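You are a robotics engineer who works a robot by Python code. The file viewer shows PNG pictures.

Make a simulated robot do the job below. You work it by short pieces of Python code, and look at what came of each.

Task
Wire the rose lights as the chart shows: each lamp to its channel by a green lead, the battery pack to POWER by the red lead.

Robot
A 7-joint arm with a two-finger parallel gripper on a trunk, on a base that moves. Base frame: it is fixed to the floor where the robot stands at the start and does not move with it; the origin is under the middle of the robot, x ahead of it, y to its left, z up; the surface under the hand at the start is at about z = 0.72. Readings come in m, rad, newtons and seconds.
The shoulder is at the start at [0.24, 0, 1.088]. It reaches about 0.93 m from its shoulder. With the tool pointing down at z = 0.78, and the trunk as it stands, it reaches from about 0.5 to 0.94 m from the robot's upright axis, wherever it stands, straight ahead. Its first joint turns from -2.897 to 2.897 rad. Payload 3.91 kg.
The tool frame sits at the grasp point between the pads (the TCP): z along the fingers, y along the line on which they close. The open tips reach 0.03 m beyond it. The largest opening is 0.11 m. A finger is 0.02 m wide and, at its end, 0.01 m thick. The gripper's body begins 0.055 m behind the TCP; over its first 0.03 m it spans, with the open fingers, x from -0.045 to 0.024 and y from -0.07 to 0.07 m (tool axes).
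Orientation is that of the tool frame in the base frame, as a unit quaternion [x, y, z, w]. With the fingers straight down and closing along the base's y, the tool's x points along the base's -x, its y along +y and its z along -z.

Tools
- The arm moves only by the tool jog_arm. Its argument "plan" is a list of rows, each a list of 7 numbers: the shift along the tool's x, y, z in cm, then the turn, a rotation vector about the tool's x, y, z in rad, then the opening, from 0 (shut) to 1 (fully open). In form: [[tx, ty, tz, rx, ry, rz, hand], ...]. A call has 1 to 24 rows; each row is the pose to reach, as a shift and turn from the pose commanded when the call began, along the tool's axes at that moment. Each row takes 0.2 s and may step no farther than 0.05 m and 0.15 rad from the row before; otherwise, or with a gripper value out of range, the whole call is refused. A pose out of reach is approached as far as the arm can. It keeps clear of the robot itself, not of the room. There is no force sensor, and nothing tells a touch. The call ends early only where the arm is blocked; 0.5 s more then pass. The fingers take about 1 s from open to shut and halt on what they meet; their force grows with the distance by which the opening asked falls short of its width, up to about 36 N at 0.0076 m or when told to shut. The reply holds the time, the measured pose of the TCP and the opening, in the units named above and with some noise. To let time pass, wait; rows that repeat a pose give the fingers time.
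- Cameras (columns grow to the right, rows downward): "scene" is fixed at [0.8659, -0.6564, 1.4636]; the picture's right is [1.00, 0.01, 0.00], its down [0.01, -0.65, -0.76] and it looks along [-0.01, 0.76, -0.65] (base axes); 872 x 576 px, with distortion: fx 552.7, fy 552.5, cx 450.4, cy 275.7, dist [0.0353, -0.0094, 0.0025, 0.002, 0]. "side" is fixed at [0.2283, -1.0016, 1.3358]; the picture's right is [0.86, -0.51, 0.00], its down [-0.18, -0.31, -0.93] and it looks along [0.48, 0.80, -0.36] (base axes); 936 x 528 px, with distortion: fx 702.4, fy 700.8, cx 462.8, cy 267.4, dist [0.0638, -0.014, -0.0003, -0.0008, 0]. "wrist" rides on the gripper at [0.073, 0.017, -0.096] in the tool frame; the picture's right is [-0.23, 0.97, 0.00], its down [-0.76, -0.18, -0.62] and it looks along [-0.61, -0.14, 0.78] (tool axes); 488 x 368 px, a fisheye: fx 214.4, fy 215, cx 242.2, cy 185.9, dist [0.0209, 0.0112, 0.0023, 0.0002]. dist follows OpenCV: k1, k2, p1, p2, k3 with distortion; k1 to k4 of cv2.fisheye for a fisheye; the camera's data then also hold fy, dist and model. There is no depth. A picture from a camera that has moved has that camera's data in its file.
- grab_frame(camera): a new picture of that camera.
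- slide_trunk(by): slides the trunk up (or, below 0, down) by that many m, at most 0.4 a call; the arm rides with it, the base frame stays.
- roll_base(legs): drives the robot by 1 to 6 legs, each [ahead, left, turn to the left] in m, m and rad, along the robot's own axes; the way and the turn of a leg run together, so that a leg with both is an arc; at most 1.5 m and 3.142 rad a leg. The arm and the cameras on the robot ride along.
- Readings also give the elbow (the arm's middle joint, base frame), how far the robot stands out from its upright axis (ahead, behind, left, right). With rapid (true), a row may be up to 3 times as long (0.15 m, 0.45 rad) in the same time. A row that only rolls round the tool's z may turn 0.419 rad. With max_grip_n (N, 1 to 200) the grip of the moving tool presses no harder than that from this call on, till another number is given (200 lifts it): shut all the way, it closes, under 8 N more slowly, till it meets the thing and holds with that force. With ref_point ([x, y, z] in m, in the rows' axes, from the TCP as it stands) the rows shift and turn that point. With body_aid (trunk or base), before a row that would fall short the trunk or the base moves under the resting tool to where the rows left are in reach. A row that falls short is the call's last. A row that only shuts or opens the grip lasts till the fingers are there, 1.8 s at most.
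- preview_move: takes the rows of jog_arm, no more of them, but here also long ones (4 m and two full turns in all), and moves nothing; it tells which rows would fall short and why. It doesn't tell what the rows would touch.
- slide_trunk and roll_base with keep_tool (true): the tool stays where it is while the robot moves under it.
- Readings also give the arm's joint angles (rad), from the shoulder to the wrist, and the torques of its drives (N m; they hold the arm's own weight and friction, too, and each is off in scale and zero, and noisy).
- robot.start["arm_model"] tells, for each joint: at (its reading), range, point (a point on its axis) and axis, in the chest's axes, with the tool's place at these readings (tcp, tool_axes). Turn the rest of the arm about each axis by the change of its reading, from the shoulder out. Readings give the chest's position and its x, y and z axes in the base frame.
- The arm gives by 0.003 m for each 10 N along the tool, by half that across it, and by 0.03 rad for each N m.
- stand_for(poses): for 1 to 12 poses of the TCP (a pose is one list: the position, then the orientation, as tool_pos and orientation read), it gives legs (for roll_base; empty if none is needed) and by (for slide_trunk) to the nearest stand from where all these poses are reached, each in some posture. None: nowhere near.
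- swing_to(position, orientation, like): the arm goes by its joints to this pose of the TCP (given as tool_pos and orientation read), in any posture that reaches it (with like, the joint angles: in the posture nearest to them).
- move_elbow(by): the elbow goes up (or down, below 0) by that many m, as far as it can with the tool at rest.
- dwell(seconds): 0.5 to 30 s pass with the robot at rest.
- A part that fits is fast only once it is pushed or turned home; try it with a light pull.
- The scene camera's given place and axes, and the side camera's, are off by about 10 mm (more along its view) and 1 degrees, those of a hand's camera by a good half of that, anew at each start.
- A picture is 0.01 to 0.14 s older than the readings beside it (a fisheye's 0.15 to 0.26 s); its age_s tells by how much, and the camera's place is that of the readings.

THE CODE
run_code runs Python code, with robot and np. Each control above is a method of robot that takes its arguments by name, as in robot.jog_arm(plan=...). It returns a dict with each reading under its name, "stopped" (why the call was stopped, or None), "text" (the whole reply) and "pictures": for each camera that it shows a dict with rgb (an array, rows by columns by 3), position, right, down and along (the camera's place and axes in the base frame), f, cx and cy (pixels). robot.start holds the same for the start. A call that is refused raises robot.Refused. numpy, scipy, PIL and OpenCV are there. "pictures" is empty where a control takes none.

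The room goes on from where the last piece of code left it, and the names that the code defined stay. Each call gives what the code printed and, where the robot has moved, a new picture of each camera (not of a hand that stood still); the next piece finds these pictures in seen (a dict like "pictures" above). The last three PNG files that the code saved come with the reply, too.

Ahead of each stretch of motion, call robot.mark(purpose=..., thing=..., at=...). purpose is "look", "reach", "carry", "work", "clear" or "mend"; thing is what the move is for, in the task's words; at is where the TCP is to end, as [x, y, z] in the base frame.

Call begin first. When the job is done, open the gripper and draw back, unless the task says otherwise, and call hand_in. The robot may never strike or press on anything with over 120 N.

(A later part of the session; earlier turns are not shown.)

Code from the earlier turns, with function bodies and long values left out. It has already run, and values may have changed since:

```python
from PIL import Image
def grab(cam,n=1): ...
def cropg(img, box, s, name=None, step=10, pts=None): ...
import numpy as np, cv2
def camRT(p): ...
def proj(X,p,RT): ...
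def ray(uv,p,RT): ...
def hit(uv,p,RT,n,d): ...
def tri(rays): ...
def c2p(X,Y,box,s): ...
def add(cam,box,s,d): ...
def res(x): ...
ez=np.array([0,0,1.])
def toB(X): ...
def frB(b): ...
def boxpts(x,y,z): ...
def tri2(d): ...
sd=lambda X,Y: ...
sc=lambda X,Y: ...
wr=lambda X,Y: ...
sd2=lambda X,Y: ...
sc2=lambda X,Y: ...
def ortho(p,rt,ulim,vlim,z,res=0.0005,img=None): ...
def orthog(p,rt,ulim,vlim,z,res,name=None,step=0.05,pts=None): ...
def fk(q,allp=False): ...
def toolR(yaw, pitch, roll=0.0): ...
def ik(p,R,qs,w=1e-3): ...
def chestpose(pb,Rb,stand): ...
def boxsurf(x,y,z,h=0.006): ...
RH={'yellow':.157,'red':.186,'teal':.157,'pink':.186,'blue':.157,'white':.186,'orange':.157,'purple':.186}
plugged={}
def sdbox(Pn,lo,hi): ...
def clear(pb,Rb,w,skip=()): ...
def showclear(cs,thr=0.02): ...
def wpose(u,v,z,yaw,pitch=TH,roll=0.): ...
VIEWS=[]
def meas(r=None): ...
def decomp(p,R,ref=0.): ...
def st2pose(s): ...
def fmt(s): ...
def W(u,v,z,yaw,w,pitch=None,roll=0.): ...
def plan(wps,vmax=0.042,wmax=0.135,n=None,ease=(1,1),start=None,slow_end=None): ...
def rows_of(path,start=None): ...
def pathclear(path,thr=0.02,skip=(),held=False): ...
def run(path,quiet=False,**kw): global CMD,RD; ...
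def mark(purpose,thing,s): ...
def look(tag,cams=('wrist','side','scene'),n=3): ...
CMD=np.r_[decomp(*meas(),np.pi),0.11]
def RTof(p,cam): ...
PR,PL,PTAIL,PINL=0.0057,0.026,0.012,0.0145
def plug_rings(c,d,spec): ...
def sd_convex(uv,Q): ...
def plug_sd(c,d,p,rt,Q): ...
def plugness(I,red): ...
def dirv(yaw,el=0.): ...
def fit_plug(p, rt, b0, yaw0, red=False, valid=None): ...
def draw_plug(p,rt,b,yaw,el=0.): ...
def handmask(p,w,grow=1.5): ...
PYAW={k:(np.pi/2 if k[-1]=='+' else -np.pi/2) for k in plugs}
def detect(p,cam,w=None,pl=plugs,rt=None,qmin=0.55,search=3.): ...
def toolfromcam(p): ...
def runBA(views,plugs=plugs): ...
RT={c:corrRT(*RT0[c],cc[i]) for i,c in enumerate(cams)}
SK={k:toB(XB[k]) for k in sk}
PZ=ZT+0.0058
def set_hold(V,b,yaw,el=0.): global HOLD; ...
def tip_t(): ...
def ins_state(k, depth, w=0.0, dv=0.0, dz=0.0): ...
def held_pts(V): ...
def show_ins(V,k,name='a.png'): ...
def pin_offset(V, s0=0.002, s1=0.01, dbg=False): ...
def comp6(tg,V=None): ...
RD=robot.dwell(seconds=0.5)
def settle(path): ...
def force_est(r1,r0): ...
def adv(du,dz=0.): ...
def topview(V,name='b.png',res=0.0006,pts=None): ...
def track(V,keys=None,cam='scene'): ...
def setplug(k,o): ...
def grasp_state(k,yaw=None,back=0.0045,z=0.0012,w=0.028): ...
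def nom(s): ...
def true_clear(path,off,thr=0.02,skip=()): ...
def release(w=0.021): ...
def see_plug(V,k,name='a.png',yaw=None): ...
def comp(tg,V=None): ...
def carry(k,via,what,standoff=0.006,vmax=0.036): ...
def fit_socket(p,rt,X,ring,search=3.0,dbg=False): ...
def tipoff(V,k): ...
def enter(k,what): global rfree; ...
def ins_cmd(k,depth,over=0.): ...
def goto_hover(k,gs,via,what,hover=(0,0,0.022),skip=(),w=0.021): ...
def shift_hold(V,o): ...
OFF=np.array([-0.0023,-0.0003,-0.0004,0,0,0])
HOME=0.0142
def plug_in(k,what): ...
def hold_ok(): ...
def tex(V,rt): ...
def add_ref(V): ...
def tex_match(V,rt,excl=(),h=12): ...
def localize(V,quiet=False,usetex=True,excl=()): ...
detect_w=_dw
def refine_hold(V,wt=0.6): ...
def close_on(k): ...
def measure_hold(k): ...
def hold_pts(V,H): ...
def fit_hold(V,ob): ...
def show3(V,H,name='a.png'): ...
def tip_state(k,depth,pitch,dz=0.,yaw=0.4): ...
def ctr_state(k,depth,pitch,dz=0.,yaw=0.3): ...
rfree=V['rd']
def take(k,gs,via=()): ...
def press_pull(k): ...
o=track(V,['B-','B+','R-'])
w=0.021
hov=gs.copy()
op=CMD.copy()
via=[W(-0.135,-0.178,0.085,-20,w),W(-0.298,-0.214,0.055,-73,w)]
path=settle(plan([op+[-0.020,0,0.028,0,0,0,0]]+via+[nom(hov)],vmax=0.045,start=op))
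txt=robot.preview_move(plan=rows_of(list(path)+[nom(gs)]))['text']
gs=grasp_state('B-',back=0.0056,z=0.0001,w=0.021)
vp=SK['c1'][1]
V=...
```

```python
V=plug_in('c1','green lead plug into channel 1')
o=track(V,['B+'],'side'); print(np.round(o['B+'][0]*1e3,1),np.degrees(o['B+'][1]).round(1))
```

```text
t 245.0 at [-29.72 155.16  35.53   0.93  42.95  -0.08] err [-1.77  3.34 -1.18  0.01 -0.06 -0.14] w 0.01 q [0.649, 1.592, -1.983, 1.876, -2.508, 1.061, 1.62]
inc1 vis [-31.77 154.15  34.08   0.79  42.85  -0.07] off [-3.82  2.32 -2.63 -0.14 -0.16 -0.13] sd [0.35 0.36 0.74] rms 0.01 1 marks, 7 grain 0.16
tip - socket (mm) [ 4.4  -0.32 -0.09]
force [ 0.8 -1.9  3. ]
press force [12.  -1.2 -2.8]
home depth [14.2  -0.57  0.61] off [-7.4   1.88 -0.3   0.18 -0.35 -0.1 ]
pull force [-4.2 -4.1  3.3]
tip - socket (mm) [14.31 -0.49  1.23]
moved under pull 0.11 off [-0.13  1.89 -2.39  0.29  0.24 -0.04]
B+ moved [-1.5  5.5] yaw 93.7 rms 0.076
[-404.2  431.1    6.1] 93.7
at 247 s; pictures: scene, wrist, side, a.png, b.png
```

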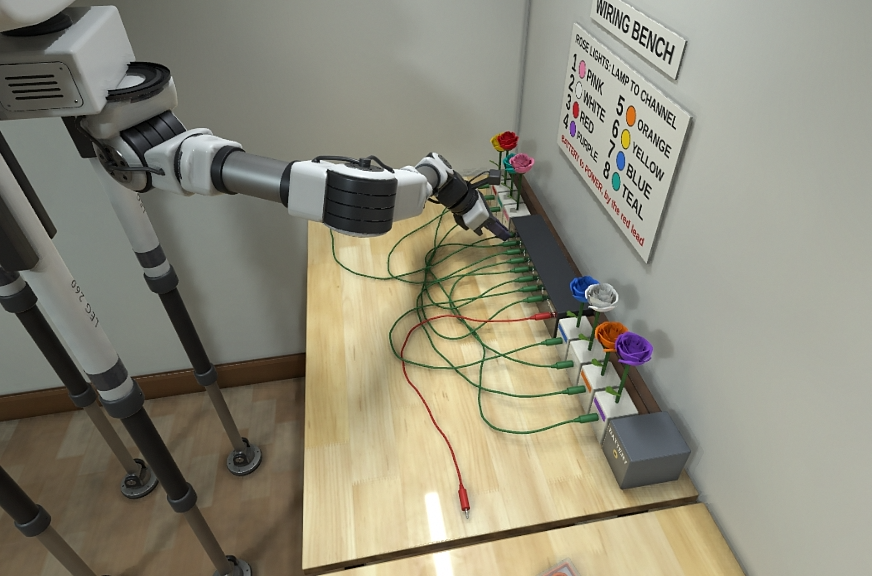

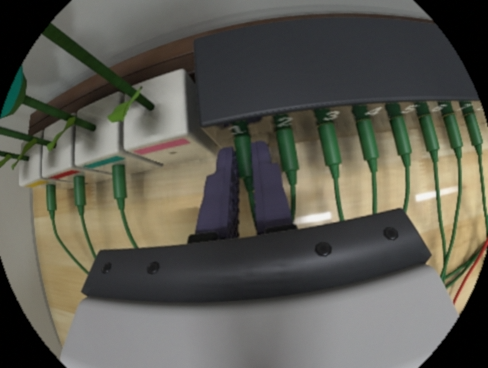

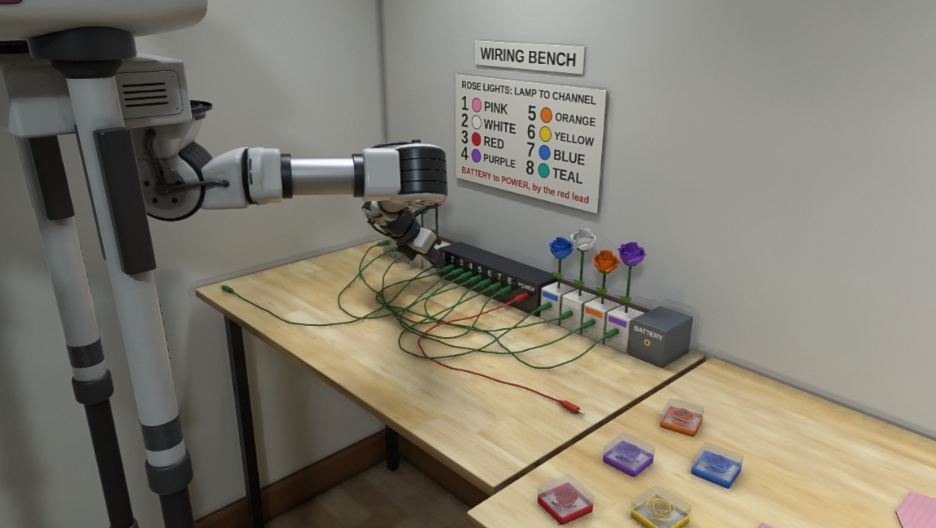

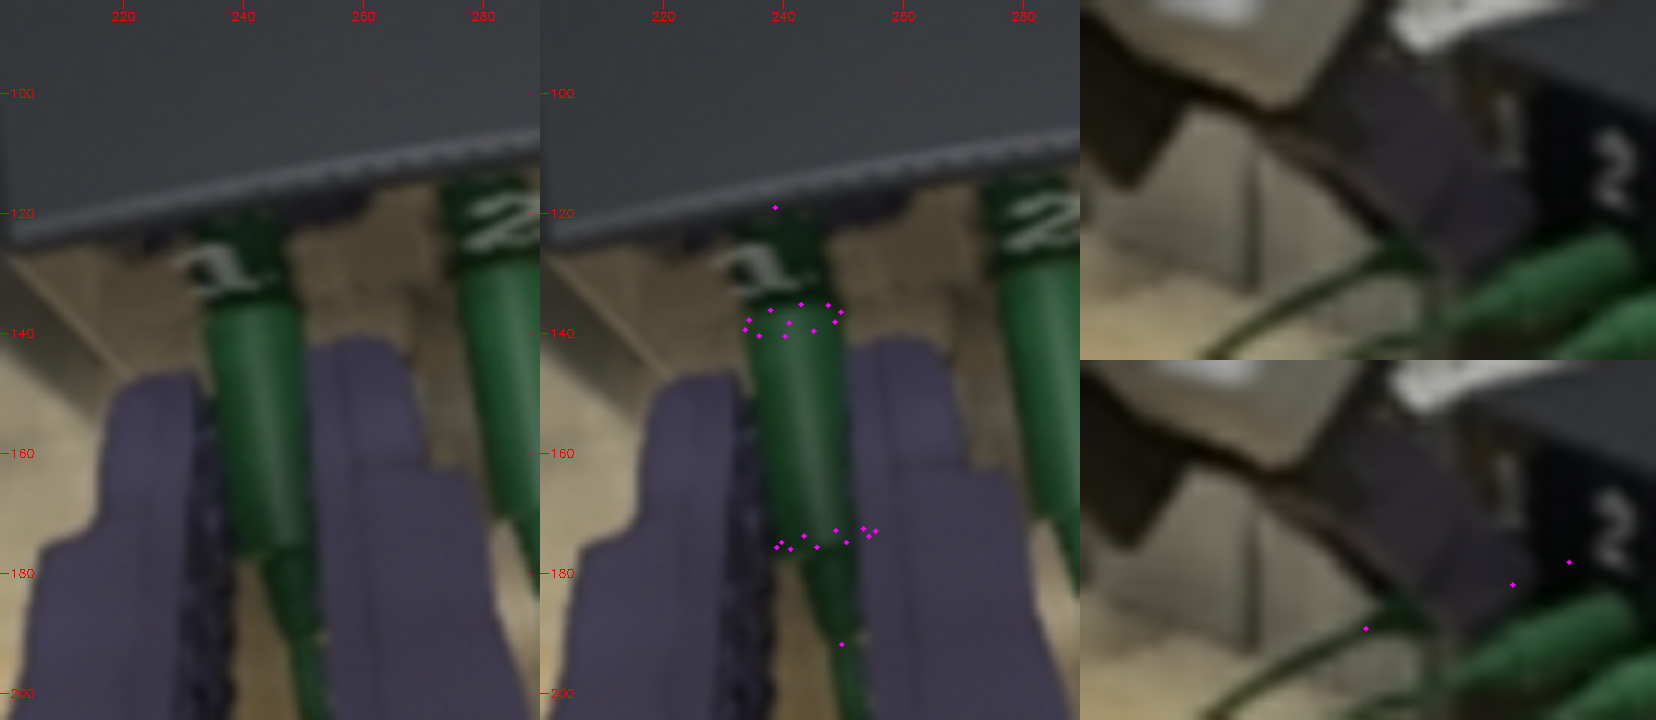

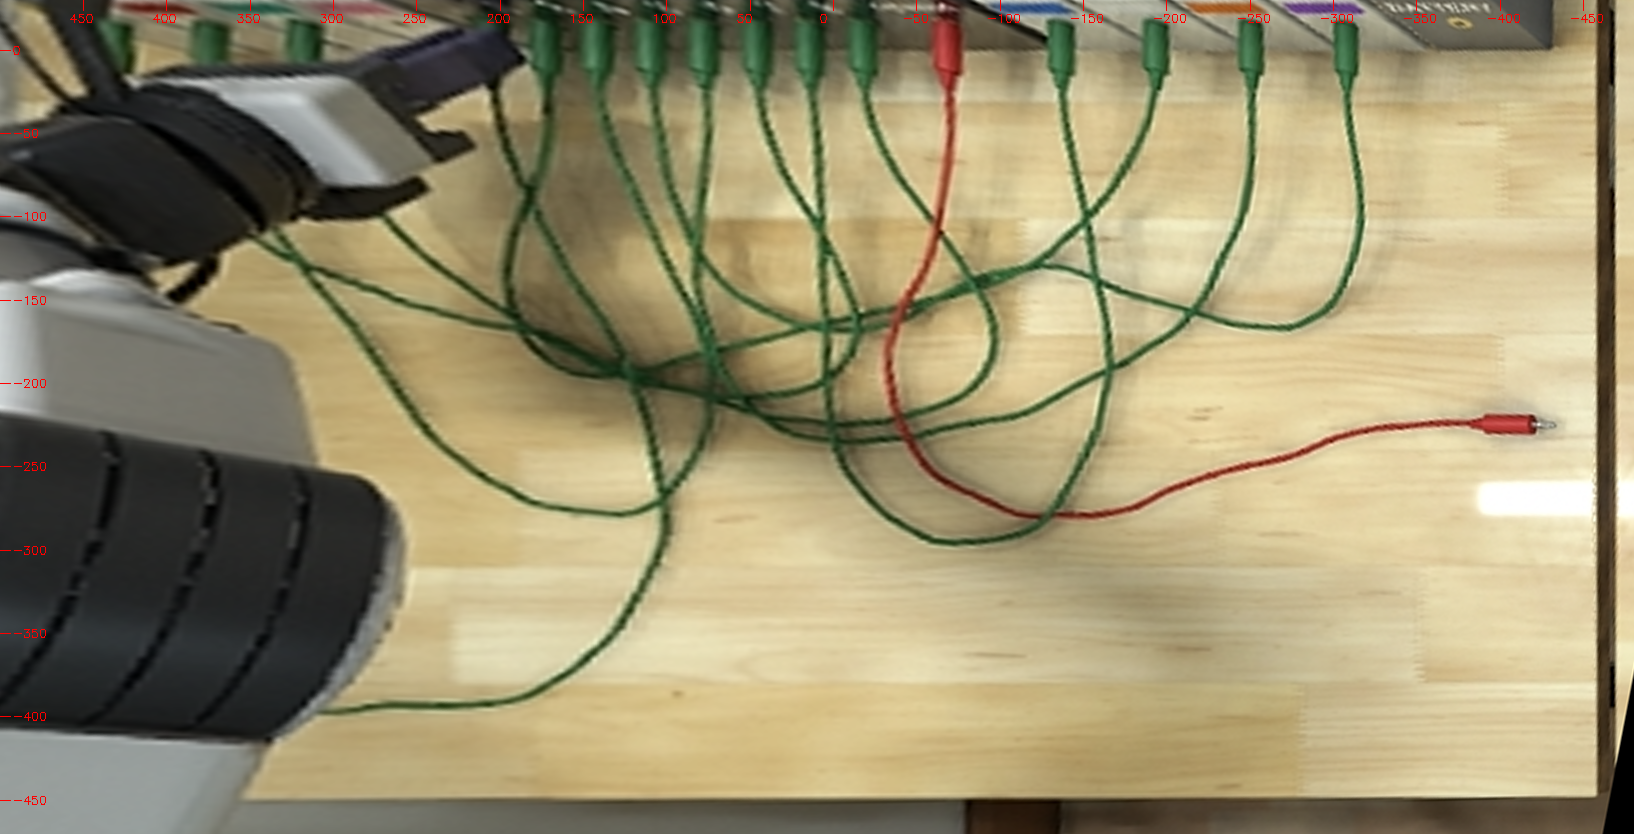

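```python
w=0.019
setplug('B+',o['B+']); PYAW['B+']=np.radians(95)
gs=grasp_state('B+',back=0.0052,w=w); hov=gs.copy(); hov[2]+=0.022
op=CMD.copy(); op[6]=w
via=[W(-0.115,0.185,0.094,12,w),W(-0.275,0.320,0.085,58,w),W(-0.390,0.410,0.048,90,w)]
path=settle(plan([op+[-0.020,0,0.028,0,0,0,0]]+via+[nom(hov)],vmax=0.045,start=op))
txt=robot.preview_move(plan=rows_of(list(path)+[nom(gs)]))['text']; print(len(path),txt); print(true_clear(path,OFF,0.05,skip=('c1',)))
assert 'every row' in txt
V=goto_hover('B+',gs,via,'green lead, free plug',skip=('c1',),w=w)
print('elbow',np.round(toB(np.array(RD['elbow'])),3))
```

```text
18 every row is in reach
{'fing-table': 23.5, 'fing-row': 9.1, 'fing-rose': 39.4, 'fing-plug': 1.7}
18 {'fing-row': 9.0, 'fing-plug': 0.2}
t 252.2 at [-402.49  428.68   22.32   95.06   42.93   -0.31] err [-1.05  2.49 -1.58  0.06 -0.07 -0.31] w 0.0192 q [0.276, 1.597, -2.105, 2.253, -2.484, 0.51, 0.806]
hoverB+ vis [-403.95  428.32   19.77   94.96   43.07   -0.39] off [-2.51  2.13 -4.13 -0.04  0.07 -0.39] sd [0.34 0.73 0.69] rms None 0 marks, 33 grain 0.19
B+ [-404.68  430.09    6.1 ] yaw 96.03 rms 0.09 grow 0.13 shift [-0.5 -1.   0. ]
elbow [-0.27  -0.028  0.362]
at 252 s; pictures: scene, wrist, side, a.png, b.png
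```

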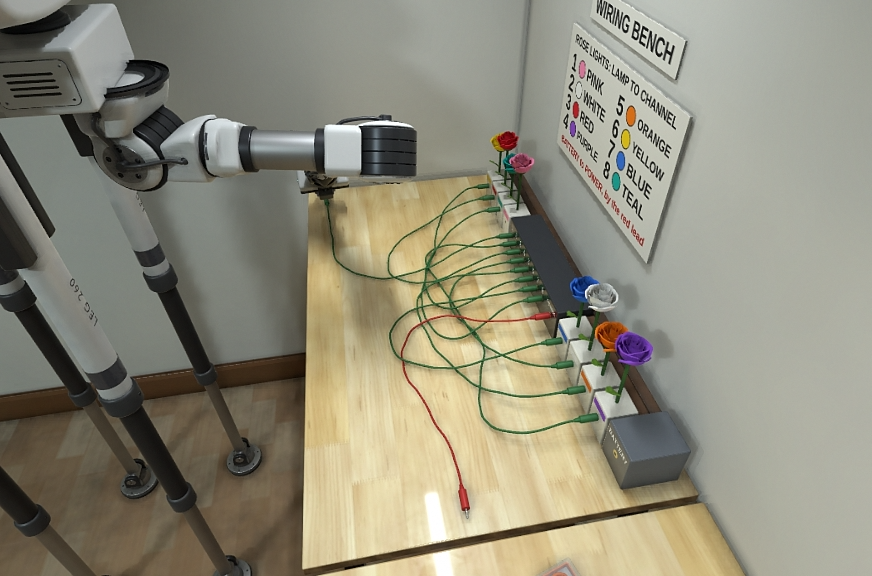

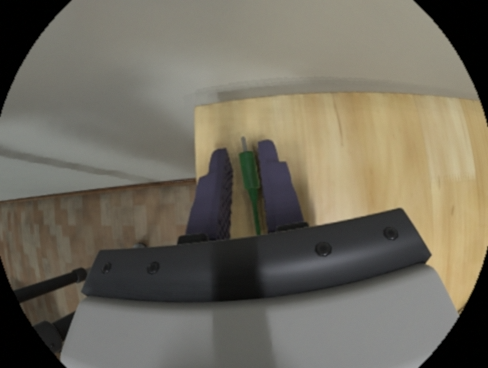

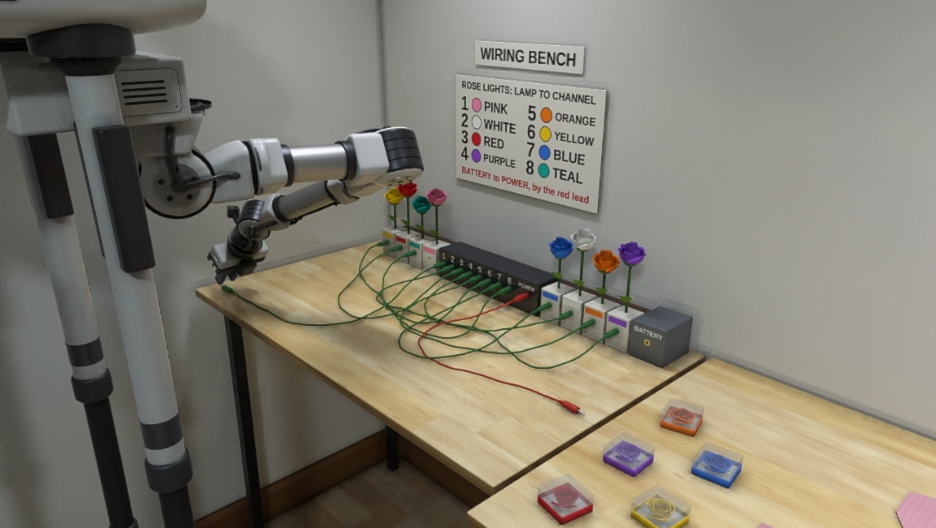

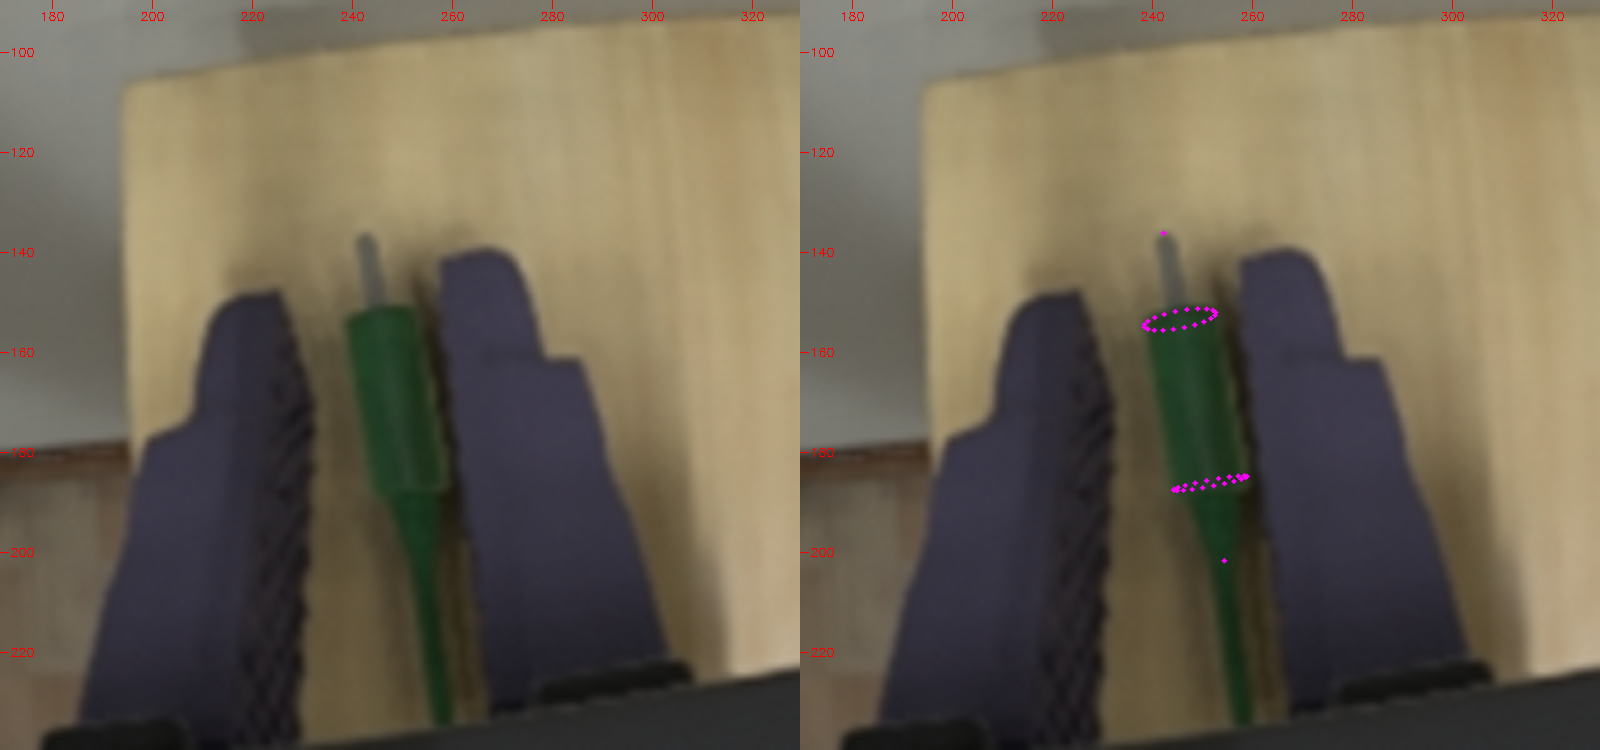

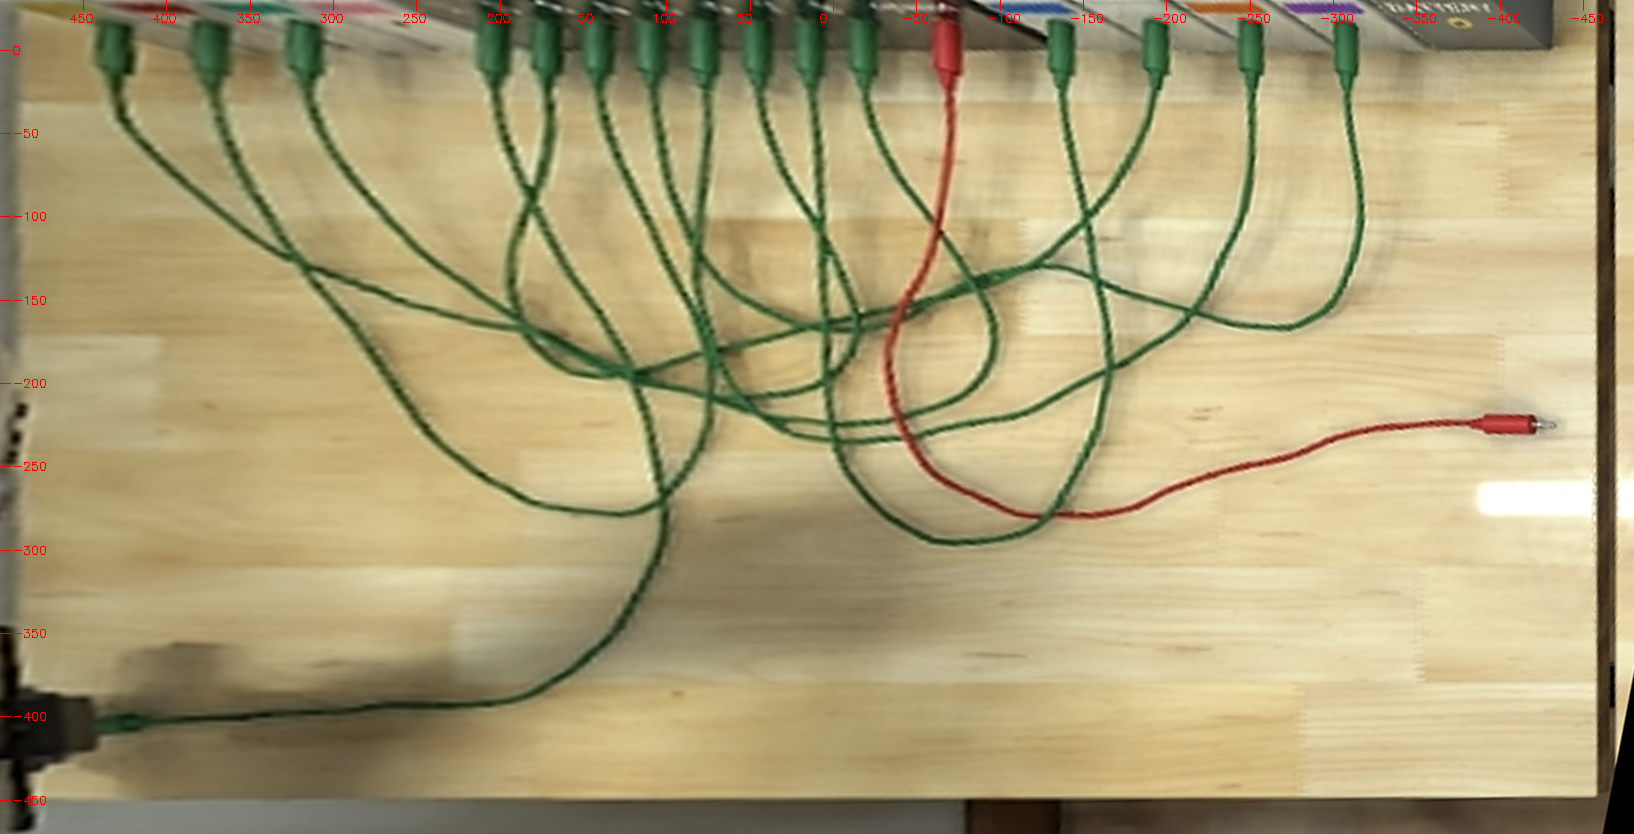

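```python
add_ref(V); gs=grasp_state('B+',back=0.0058,z=-0.0005,w=0.019); V=take('B+',gs); hold_ok()
```

```text
t 254.2 at [-403.13  422.07    1.85   95.88   43.03   -0.29] err [-1.56 -0.12 -2.08 -0.15  0.03 -0.29] w 0.0101 q [0.293, 1.545, -2.136, 2.229, -2.498, 0.494, 0.747]
heldB+ vis [-404.21  422.65    0.95   95.87   42.99   -0.28] off [-2.65  0.46 -2.97 -0.17 -0.01 -0.28] sd [0.32 0.71 0.63] rms None 0 marks, 34 grain 0.14
B+ [-405.37  430.39    6.1 ] yaw 94.42 rms 0.047 grow -0.4 shift [-0.7  3.8  0. ]
hold: centre from wedge [7.82 0.33 5.15] yaw -1.44 el 0.01
pin offset 0.42 0.084 pin mid lateral 0.11 yaw -0.77
at 254 s; pictures: scene, wrist, side, c.png
```

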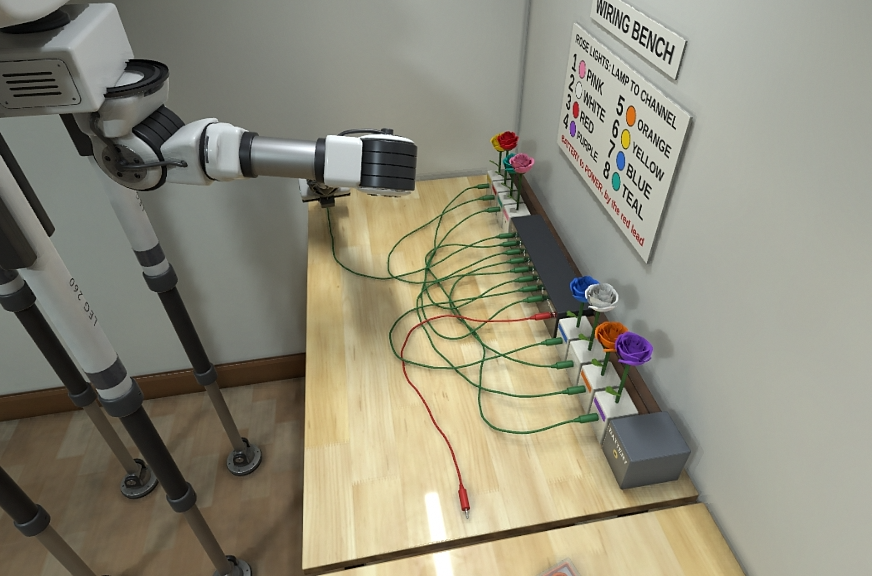

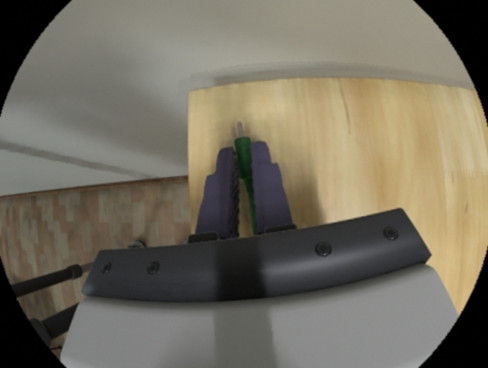

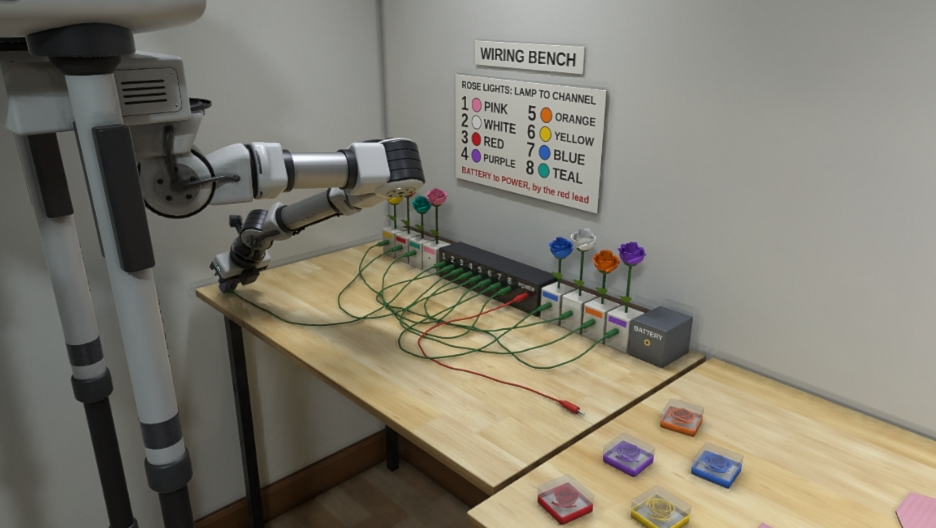

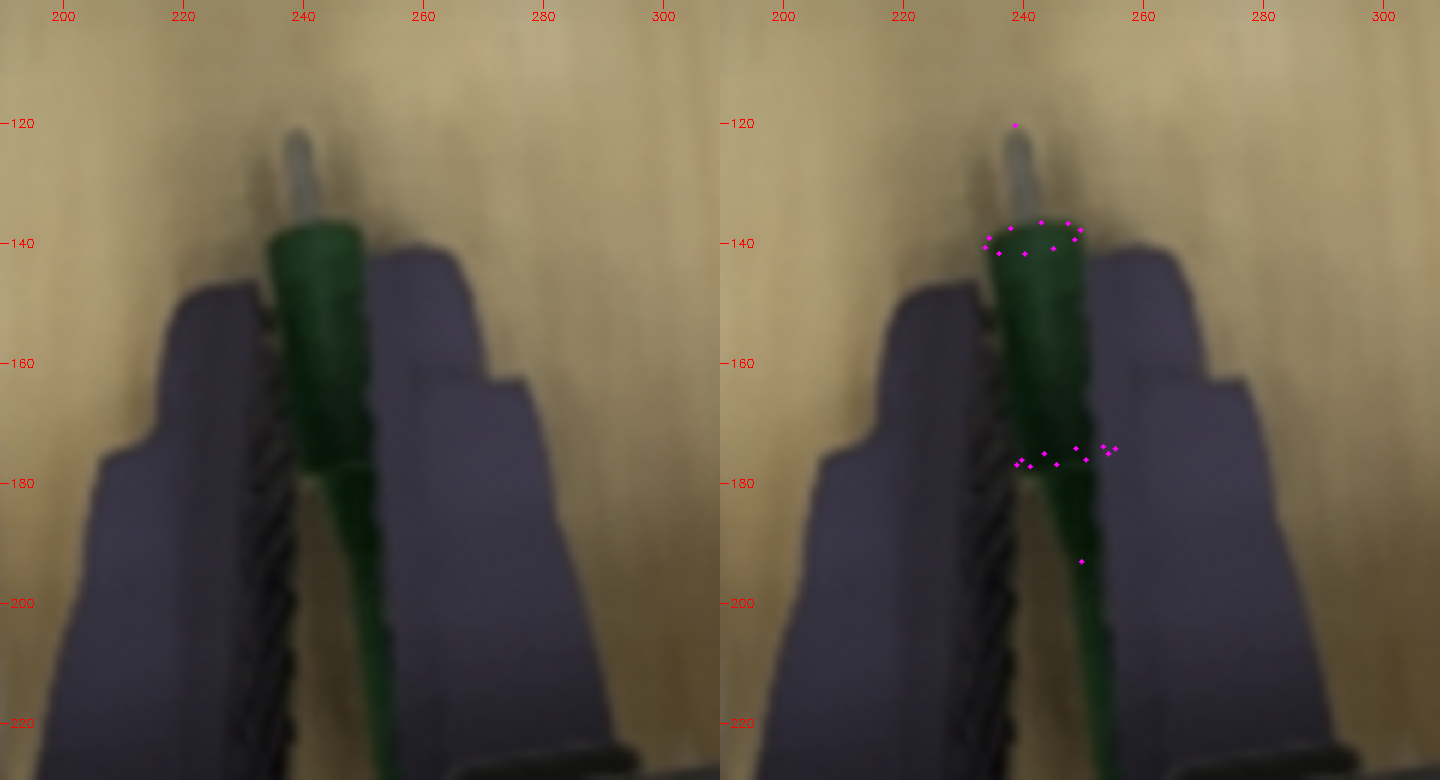

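```python
vp=SK['pink'][1]
V=carry('pink',[W(-0.392,0.414,0.030,86,0),W(-0.265,0.332,0.074,45,0),W(-0.122,vp+0.020,0.068,8,0),W(-0.074,vp+0.001,0.048,0,0),W(-0.056,vp,0.040,0,0)],'green lead plug to the pink lamp',vmax=0.038)
print('elbow',np.round(toB(np.array(RD['elbow'])),3))
```

```text
18 {'fing-table': 3.5}
t 258.0 at [-42.52 208.4   34.2    0.46  42.81  -0.  ] err [-3.17  0.79 -0.86 -0.3  -0.18 -0.  ] w 0.0103 q [0.602, 1.319, -1.794, 1.852, -2.628, 1.285, 1.463]
prepink vis [-45.1  208.28  32.11   0.55  42.86  -0.12] off [-5.75  0.67 -2.95 -0.21 -0.13 -0.12] sd [0.43 0.17 0.82] rms 0.01 1 marks, 3 grain 0.57
tip - socket (mm) [-9.44  0.85 -2.63]
pin [0.     0.0412]
elbow [-0.319 -0.128  0.276]
at 258 s; pictures: scene, wrist, side, a.png, b.png
```

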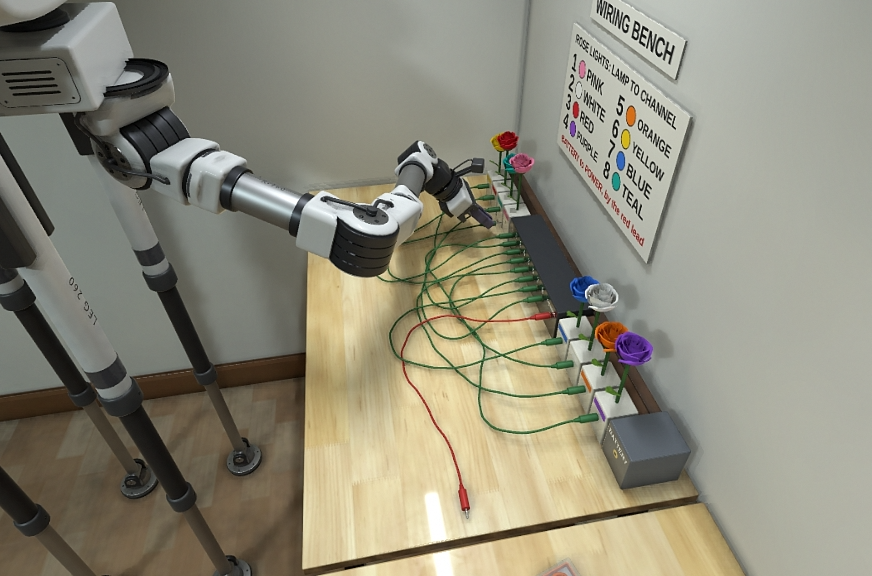

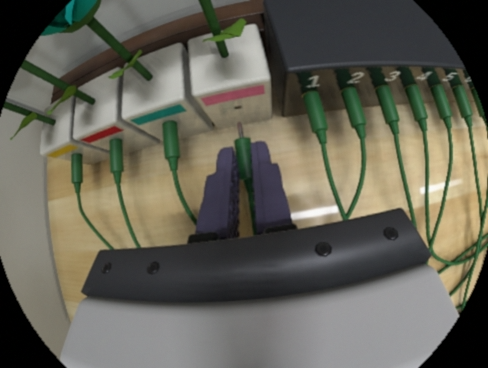

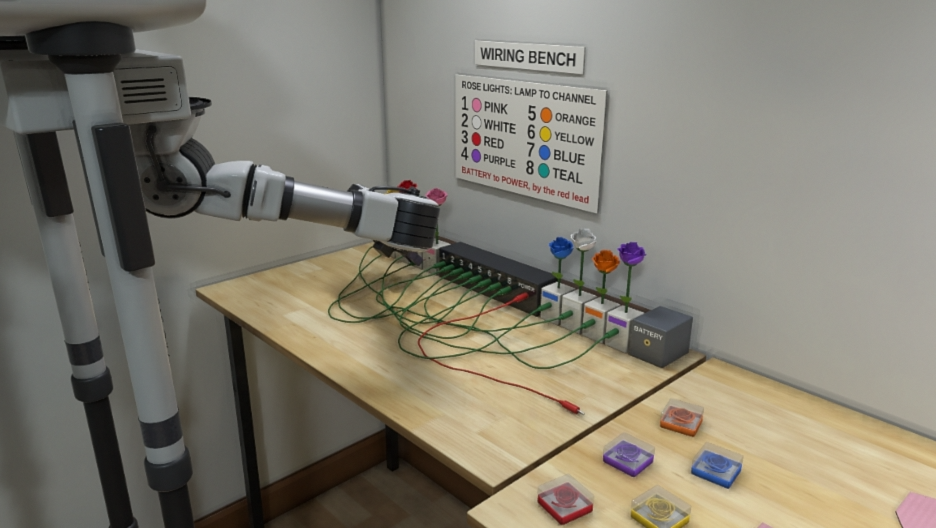

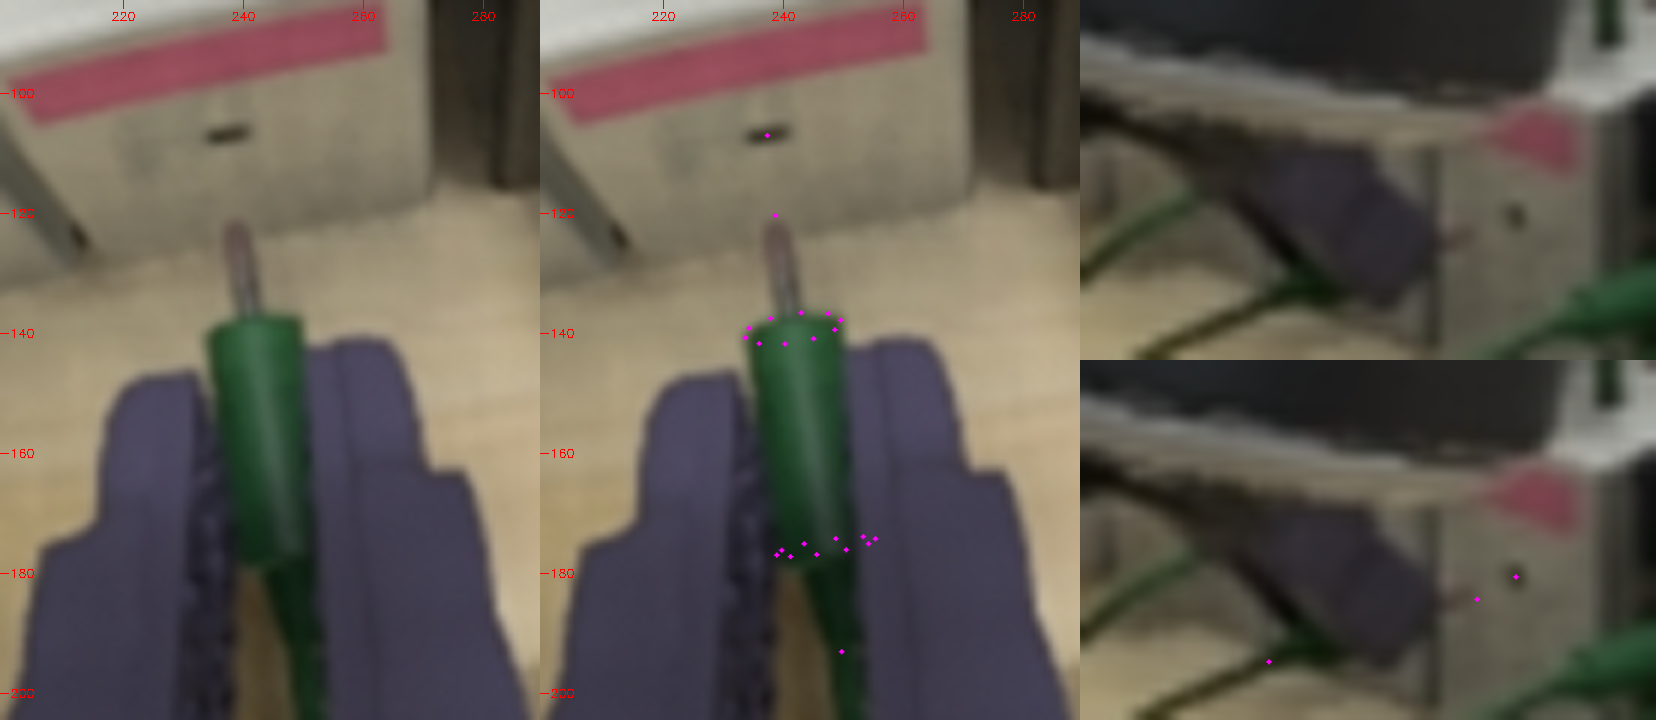

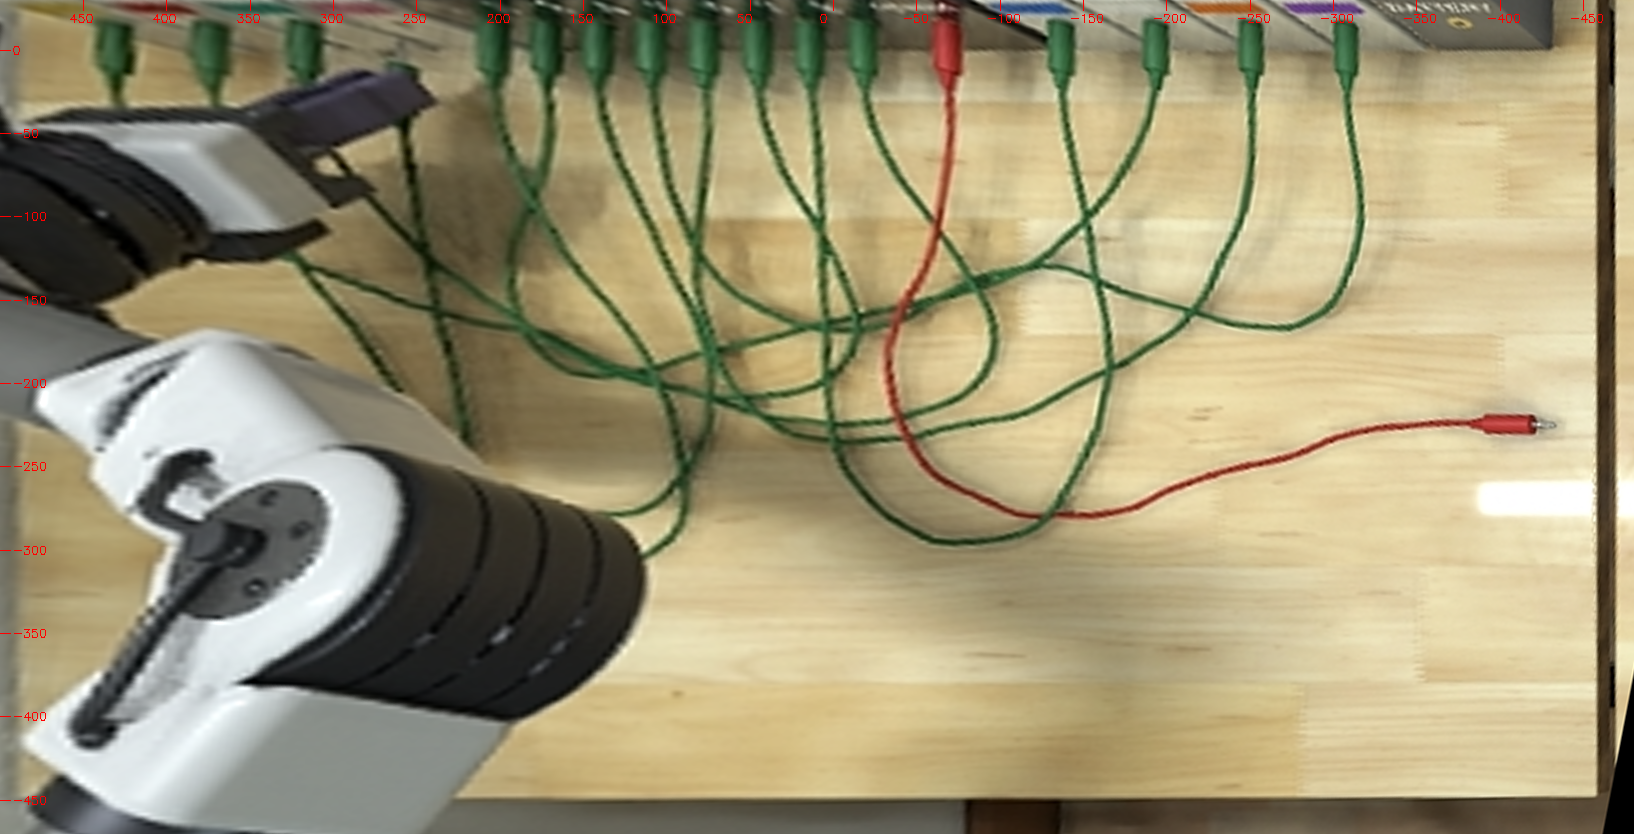

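```python
print(PL,PR,PTAIL,PINL,PZ)
def plugres(V,keys):
    p=V['wrist']; val=handmask(p,V['rd']['width'],3); out={}
    for k in keys:
        b=SK[k]+[-PL/2,0,0]
        uv=proj(frB(b),p,V['rt'])[0]
        if not(20<uv[0]<468 and 20<uv[1]<230): continue
        o=fit_plug(p,V['rt'],b,0.,k in('power','battery'),val)
        if o is not None: out[k]=(np.round((o[0]-b)[:2]*1e3,2),round(np.degrees(o[1]),1),round(o[2],3))
    return out
for tag,keys in (('preteal',['yellow','c2','c4']),('prered',['yellow','teal','c2']),('prec3',['teal','c2','c4','c5','c6']),('prec1',['red','teal','c2','c3','c4']),('prepink',['yellow','red','teal','c1','c2','c3'])):
    Vx=[v for v in VIEWS if v['tag']==tag][-1]; print(tag,plugres(Vx,keys))
S=grab('side',12); ims=[]
for tag,k,im in (('preteal','teal',None),('prered','red',None),('prepink','pink',S)):
    Vx=[v for v in VIEWS if v['tag']==tag][-1]; im=im or Vx['side']
    c=np.round(proj(frB(SK[k]),im,RT['side'])[0]).astype(int)
    tip=SK[k]+{'teal':[-7.32,0.26,-1.55],'red':[-8.11,-0.26,-0.2],'pink':[-9.44,0.85,-2.63]}[k]*np.array(1e-3)
    uv=proj(frB(np.array([SK[k],tip,tip-[0.005,0,0]])),im,RT['side'])
    bx=(c[0]-12,c[1]-7,c[0]+5,c[1]+8)
    ims.append(np.vstack([cropg(im['rgb'],bx,30,None,step=0),cropg(im['rgb'],bx,30,None,step=0,pts=uv)]))
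Image.fromarray(np.clip(np.hstack(ims)*1.7,0,255).astype(np.uint8)).save('a.png')
```

```text
0.026 0.0057 0.012 0.0145 0.0061017382518269575
preteal {'yellow': (array([0.37, 0.43]), np.float64(0.5), 0.072), 'c2': (array([ 7.67, -0.61]), np.float64(0.1), 0.242), 'c4': (array([ 7.27, -0.49]), np.float64(-0.0), 0.242)}
prered {'yellow': (array([0.07, 0.53]), np.float64(0.5), 0.061), 'teal': (array([ 0.38, -0.41]), np.float64(0.2), 0.068), 'c2': (array([ 8.46, -1.18]), np.float64(-0.7), 0.238)}
prec3 {'teal': (array([0.35, 0.41]), np.float64(1.4), 0.083), 'c2': (array([ 2.27, -0.15]), np.float64(-0.1), 0.154), 'c4': (array([ 2.9 , -0.27]), np.float64(-0.1), 0.184), 'c5': (array([ 2.39, -0.48]), np.float64(-0.3), 0.167), 'c6': (array([ 3.78, -0.66]), np.float64(-0.4), 0.225)}
prec1 {'red': (array([0.34, 0.54]), np.float64(1.4), 0.073), 'teal': (array([0.55, 0.24]), np.float64(1.0), 0.071), 'c2': (array([ 2.41, -0.17]), np.float64(-0.7), 0.144), 'c3': (array([ 2.46, -0.59]), np.float64(-0.4), 0.182), 'c4': (array([ 4.23, -0.47]), np.float64(-0.5), 0.228)}
prepink {'yellow': (array([ 0.23, -0.08]), np.float64(0.8), 0.068), 'red': (array([ 0.23, -0.36]), np.float64(1.0), 0.066), 'teal': (array([ 0.3 , -0.42]), np.float64(1.0), 0.061), 'c1': (array([ 2.72, -0.93]), np.float64(0.6), 0.166), 'c2': (array([ 3.2 , -1.04]), np.float64(0.5), 0.189), 'c3': (array([ 7.11, -0.81]), np.float64(0.5), 0.24)}
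at 258 s; pictures: a.png
```

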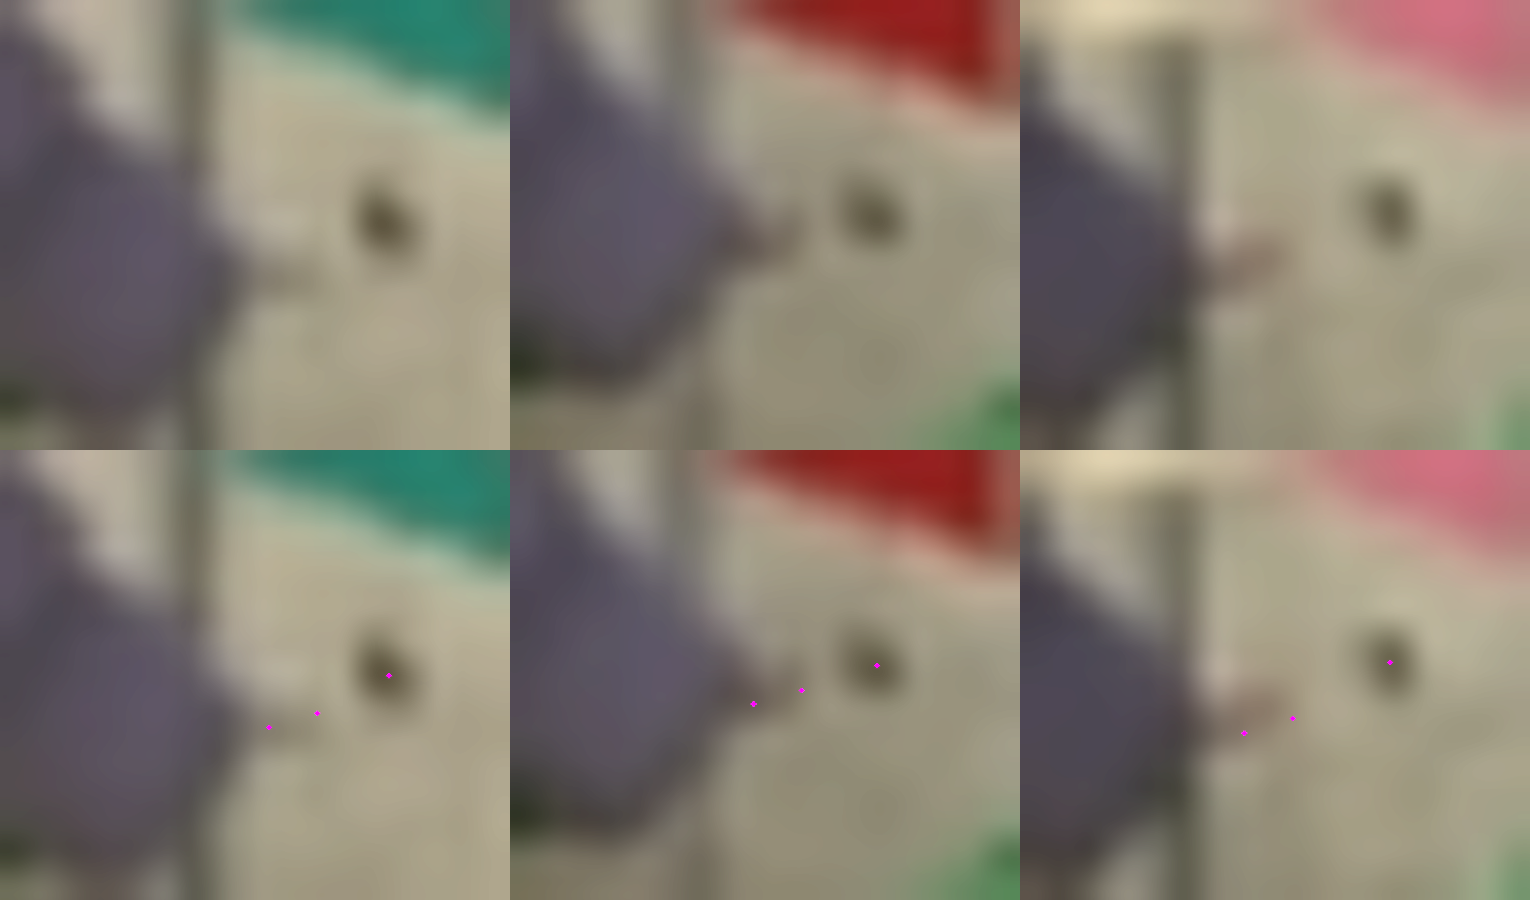

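```python
detect_w0=detect_w
def detect_w(p,w,rt,search=3.):
    out=detect_w0(p,w,rt,search); val=handmask(p,w,3); vc=toB(rt[1])[1]
    for k in plugged:
        if k not in RH or abs(SK[k][1]-vc)<0.03 or abs(SK[k][1]-vc)>0.19: continue
        b=SK[k]+[-PL/2+0.0003,0.004*(SK[k][1]-vc),0]; uv=proj(frB(b),p,rt)[0]
        if not(25<uv[0]<463 and 25<uv[1]<205): continue
        o=fit_plug(p,rt,b,0.,False,val)
        if o is not None and o[2]<0.1 and np.linalg.norm(o[0]-b)<0.005: out[k+'+']=(frB(b),proj(frB(o[0]),p,rt)[0])
    return out
V=localize(V); 
HOLD['c']=HOLD['c']+V['R'].T@ez*0.00035
print(np.round(tipoff(V,'pink')*1e3,2))
def press_pull(k):
    V=VIEWS[-1]; ex=np.clip(0.8*(-0.0048-V['off'][0]),0,0.002)
    HOLD['off'][0]=np.clip(0.5*(HOLD['off'][0]+V['off'][0]+0.001),-0.0032,-0.002); ov=0.0046+ex
    path=[ins_cmd(k,0.0085,ex),ins_cmd(k,0.012,ex),ins_cmd(k,HOME,0.0005+ex),ins_cmd(k,HOME,0.003+ex),ins_cmd(k,HOME,ov-0.0001),ins_cmd(k,HOME,ov)]
    run(path,quiet=True); f=force_est(RD,rfree); r1=RD; print('press force',f)
    V=localize(look('home'+k,cams=('wrist',),n=2),quiet=True); print('home depth',np.round(tipoff(V,k)*1e3,2),'off',fmt(V['off'])); d1=tipoff(V,k)[0]
    if d1<0.0130: V['side']=grab('side'); show_ins(V,k); raise RuntimeError('not home')
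    b=np.clip(ov-(-0.0003-0.5*ex-V['off'][0]),-0.0040,-0.0015)
    run([ins_cmd(k,HOME,0.0015),ins_cmd(k,HOME,b+0.001),ins_cmd(k,HOME,b+0.0001),ins_cmd(k,HOME,b)],quiet=True); print('pull force',force_est(RD,rfree))
    V=localize(look('pull'+k,n=3),quiet=True); show_ins(V,k); print('moved under pull',round((tipoff(V,k)[0]-d1)*1e3,2),'off',fmt(V['off']))
    topview(V); return V
assert abs(tipoff(V,'pink')[2]+0.0023)<0.0008
V=plug_in('pink','green lead plug into the pink lamp')
```

```text
prepink vis [-45.57 208.31  33.03   0.46  42.9   -0.16] off [-6.22  0.71 -2.02 -0.31 -0.09 -0.16] sd [0.24 0.15 0.45] rms 0.14 4 marks, 4 grain 0.3
[-9.91  0.83 -1.32]
Traceback (most recent call last):
  File "code110", line 25, in <module>
    assert abs(tipoff(V,'pink')[2]+0.0023)<0.0008
           ^^^^^^^^^^^^^^^^^^^^^^^^^^^^^^^^^^^^^^
AssertionError
at 258 s; pictures: none, as the robot has not moved
```

```python
HOLD['c']=HOLD['c']-V['R'].T@ez*0.00035
print(np.round(tipoff(V,'pink')*1e3,2))
V=plug_in('pink','green lead plug into the pink lamp')
o=track(V,['R-']); print(np.round(o['R-'][0]*1e3,1))
```

```text
[-9.91  0.83 -1.67]
t 259.7 at [-25.68 207.49  35.66   0.95  43.1    0.27] err [-1.74  0.9  -1.01 -0.12  0.01  0.11] w 0.0103 q [0.593, 1.323, -1.78, 1.805, -2.615, 1.248, 1.433]
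inpink vis [-27.91 207.55  34.54   0.86  43.11   0.15] off [-3.98  0.95 -2.13 -0.21  0.03 -0.01] sd [0.27 0.4  0.65] rms 0.08 3 marks, 3 grain 0.26
tip - socket (mm) [ 7.73  0.29 -0.04]
force [3.2 2.1 1.2]
press force [10.9  3.1 -2.1]
home depth [14.42  0.36 -0.05] off [-7.59  1.01 -0.52 -0.19 -0.14  0.04]
pull force [-7.7 -1.6  2.4]
tip - socket (mm) [14.93  0.46 -0.24]
moved under pull 0.51 off [ 0.26  1.12 -3.44 -0.18  0.39  0.12]
[-224.7 -407.     6.1]
at 262 s; pictures: scene, wrist, side, a.png, b.png
```

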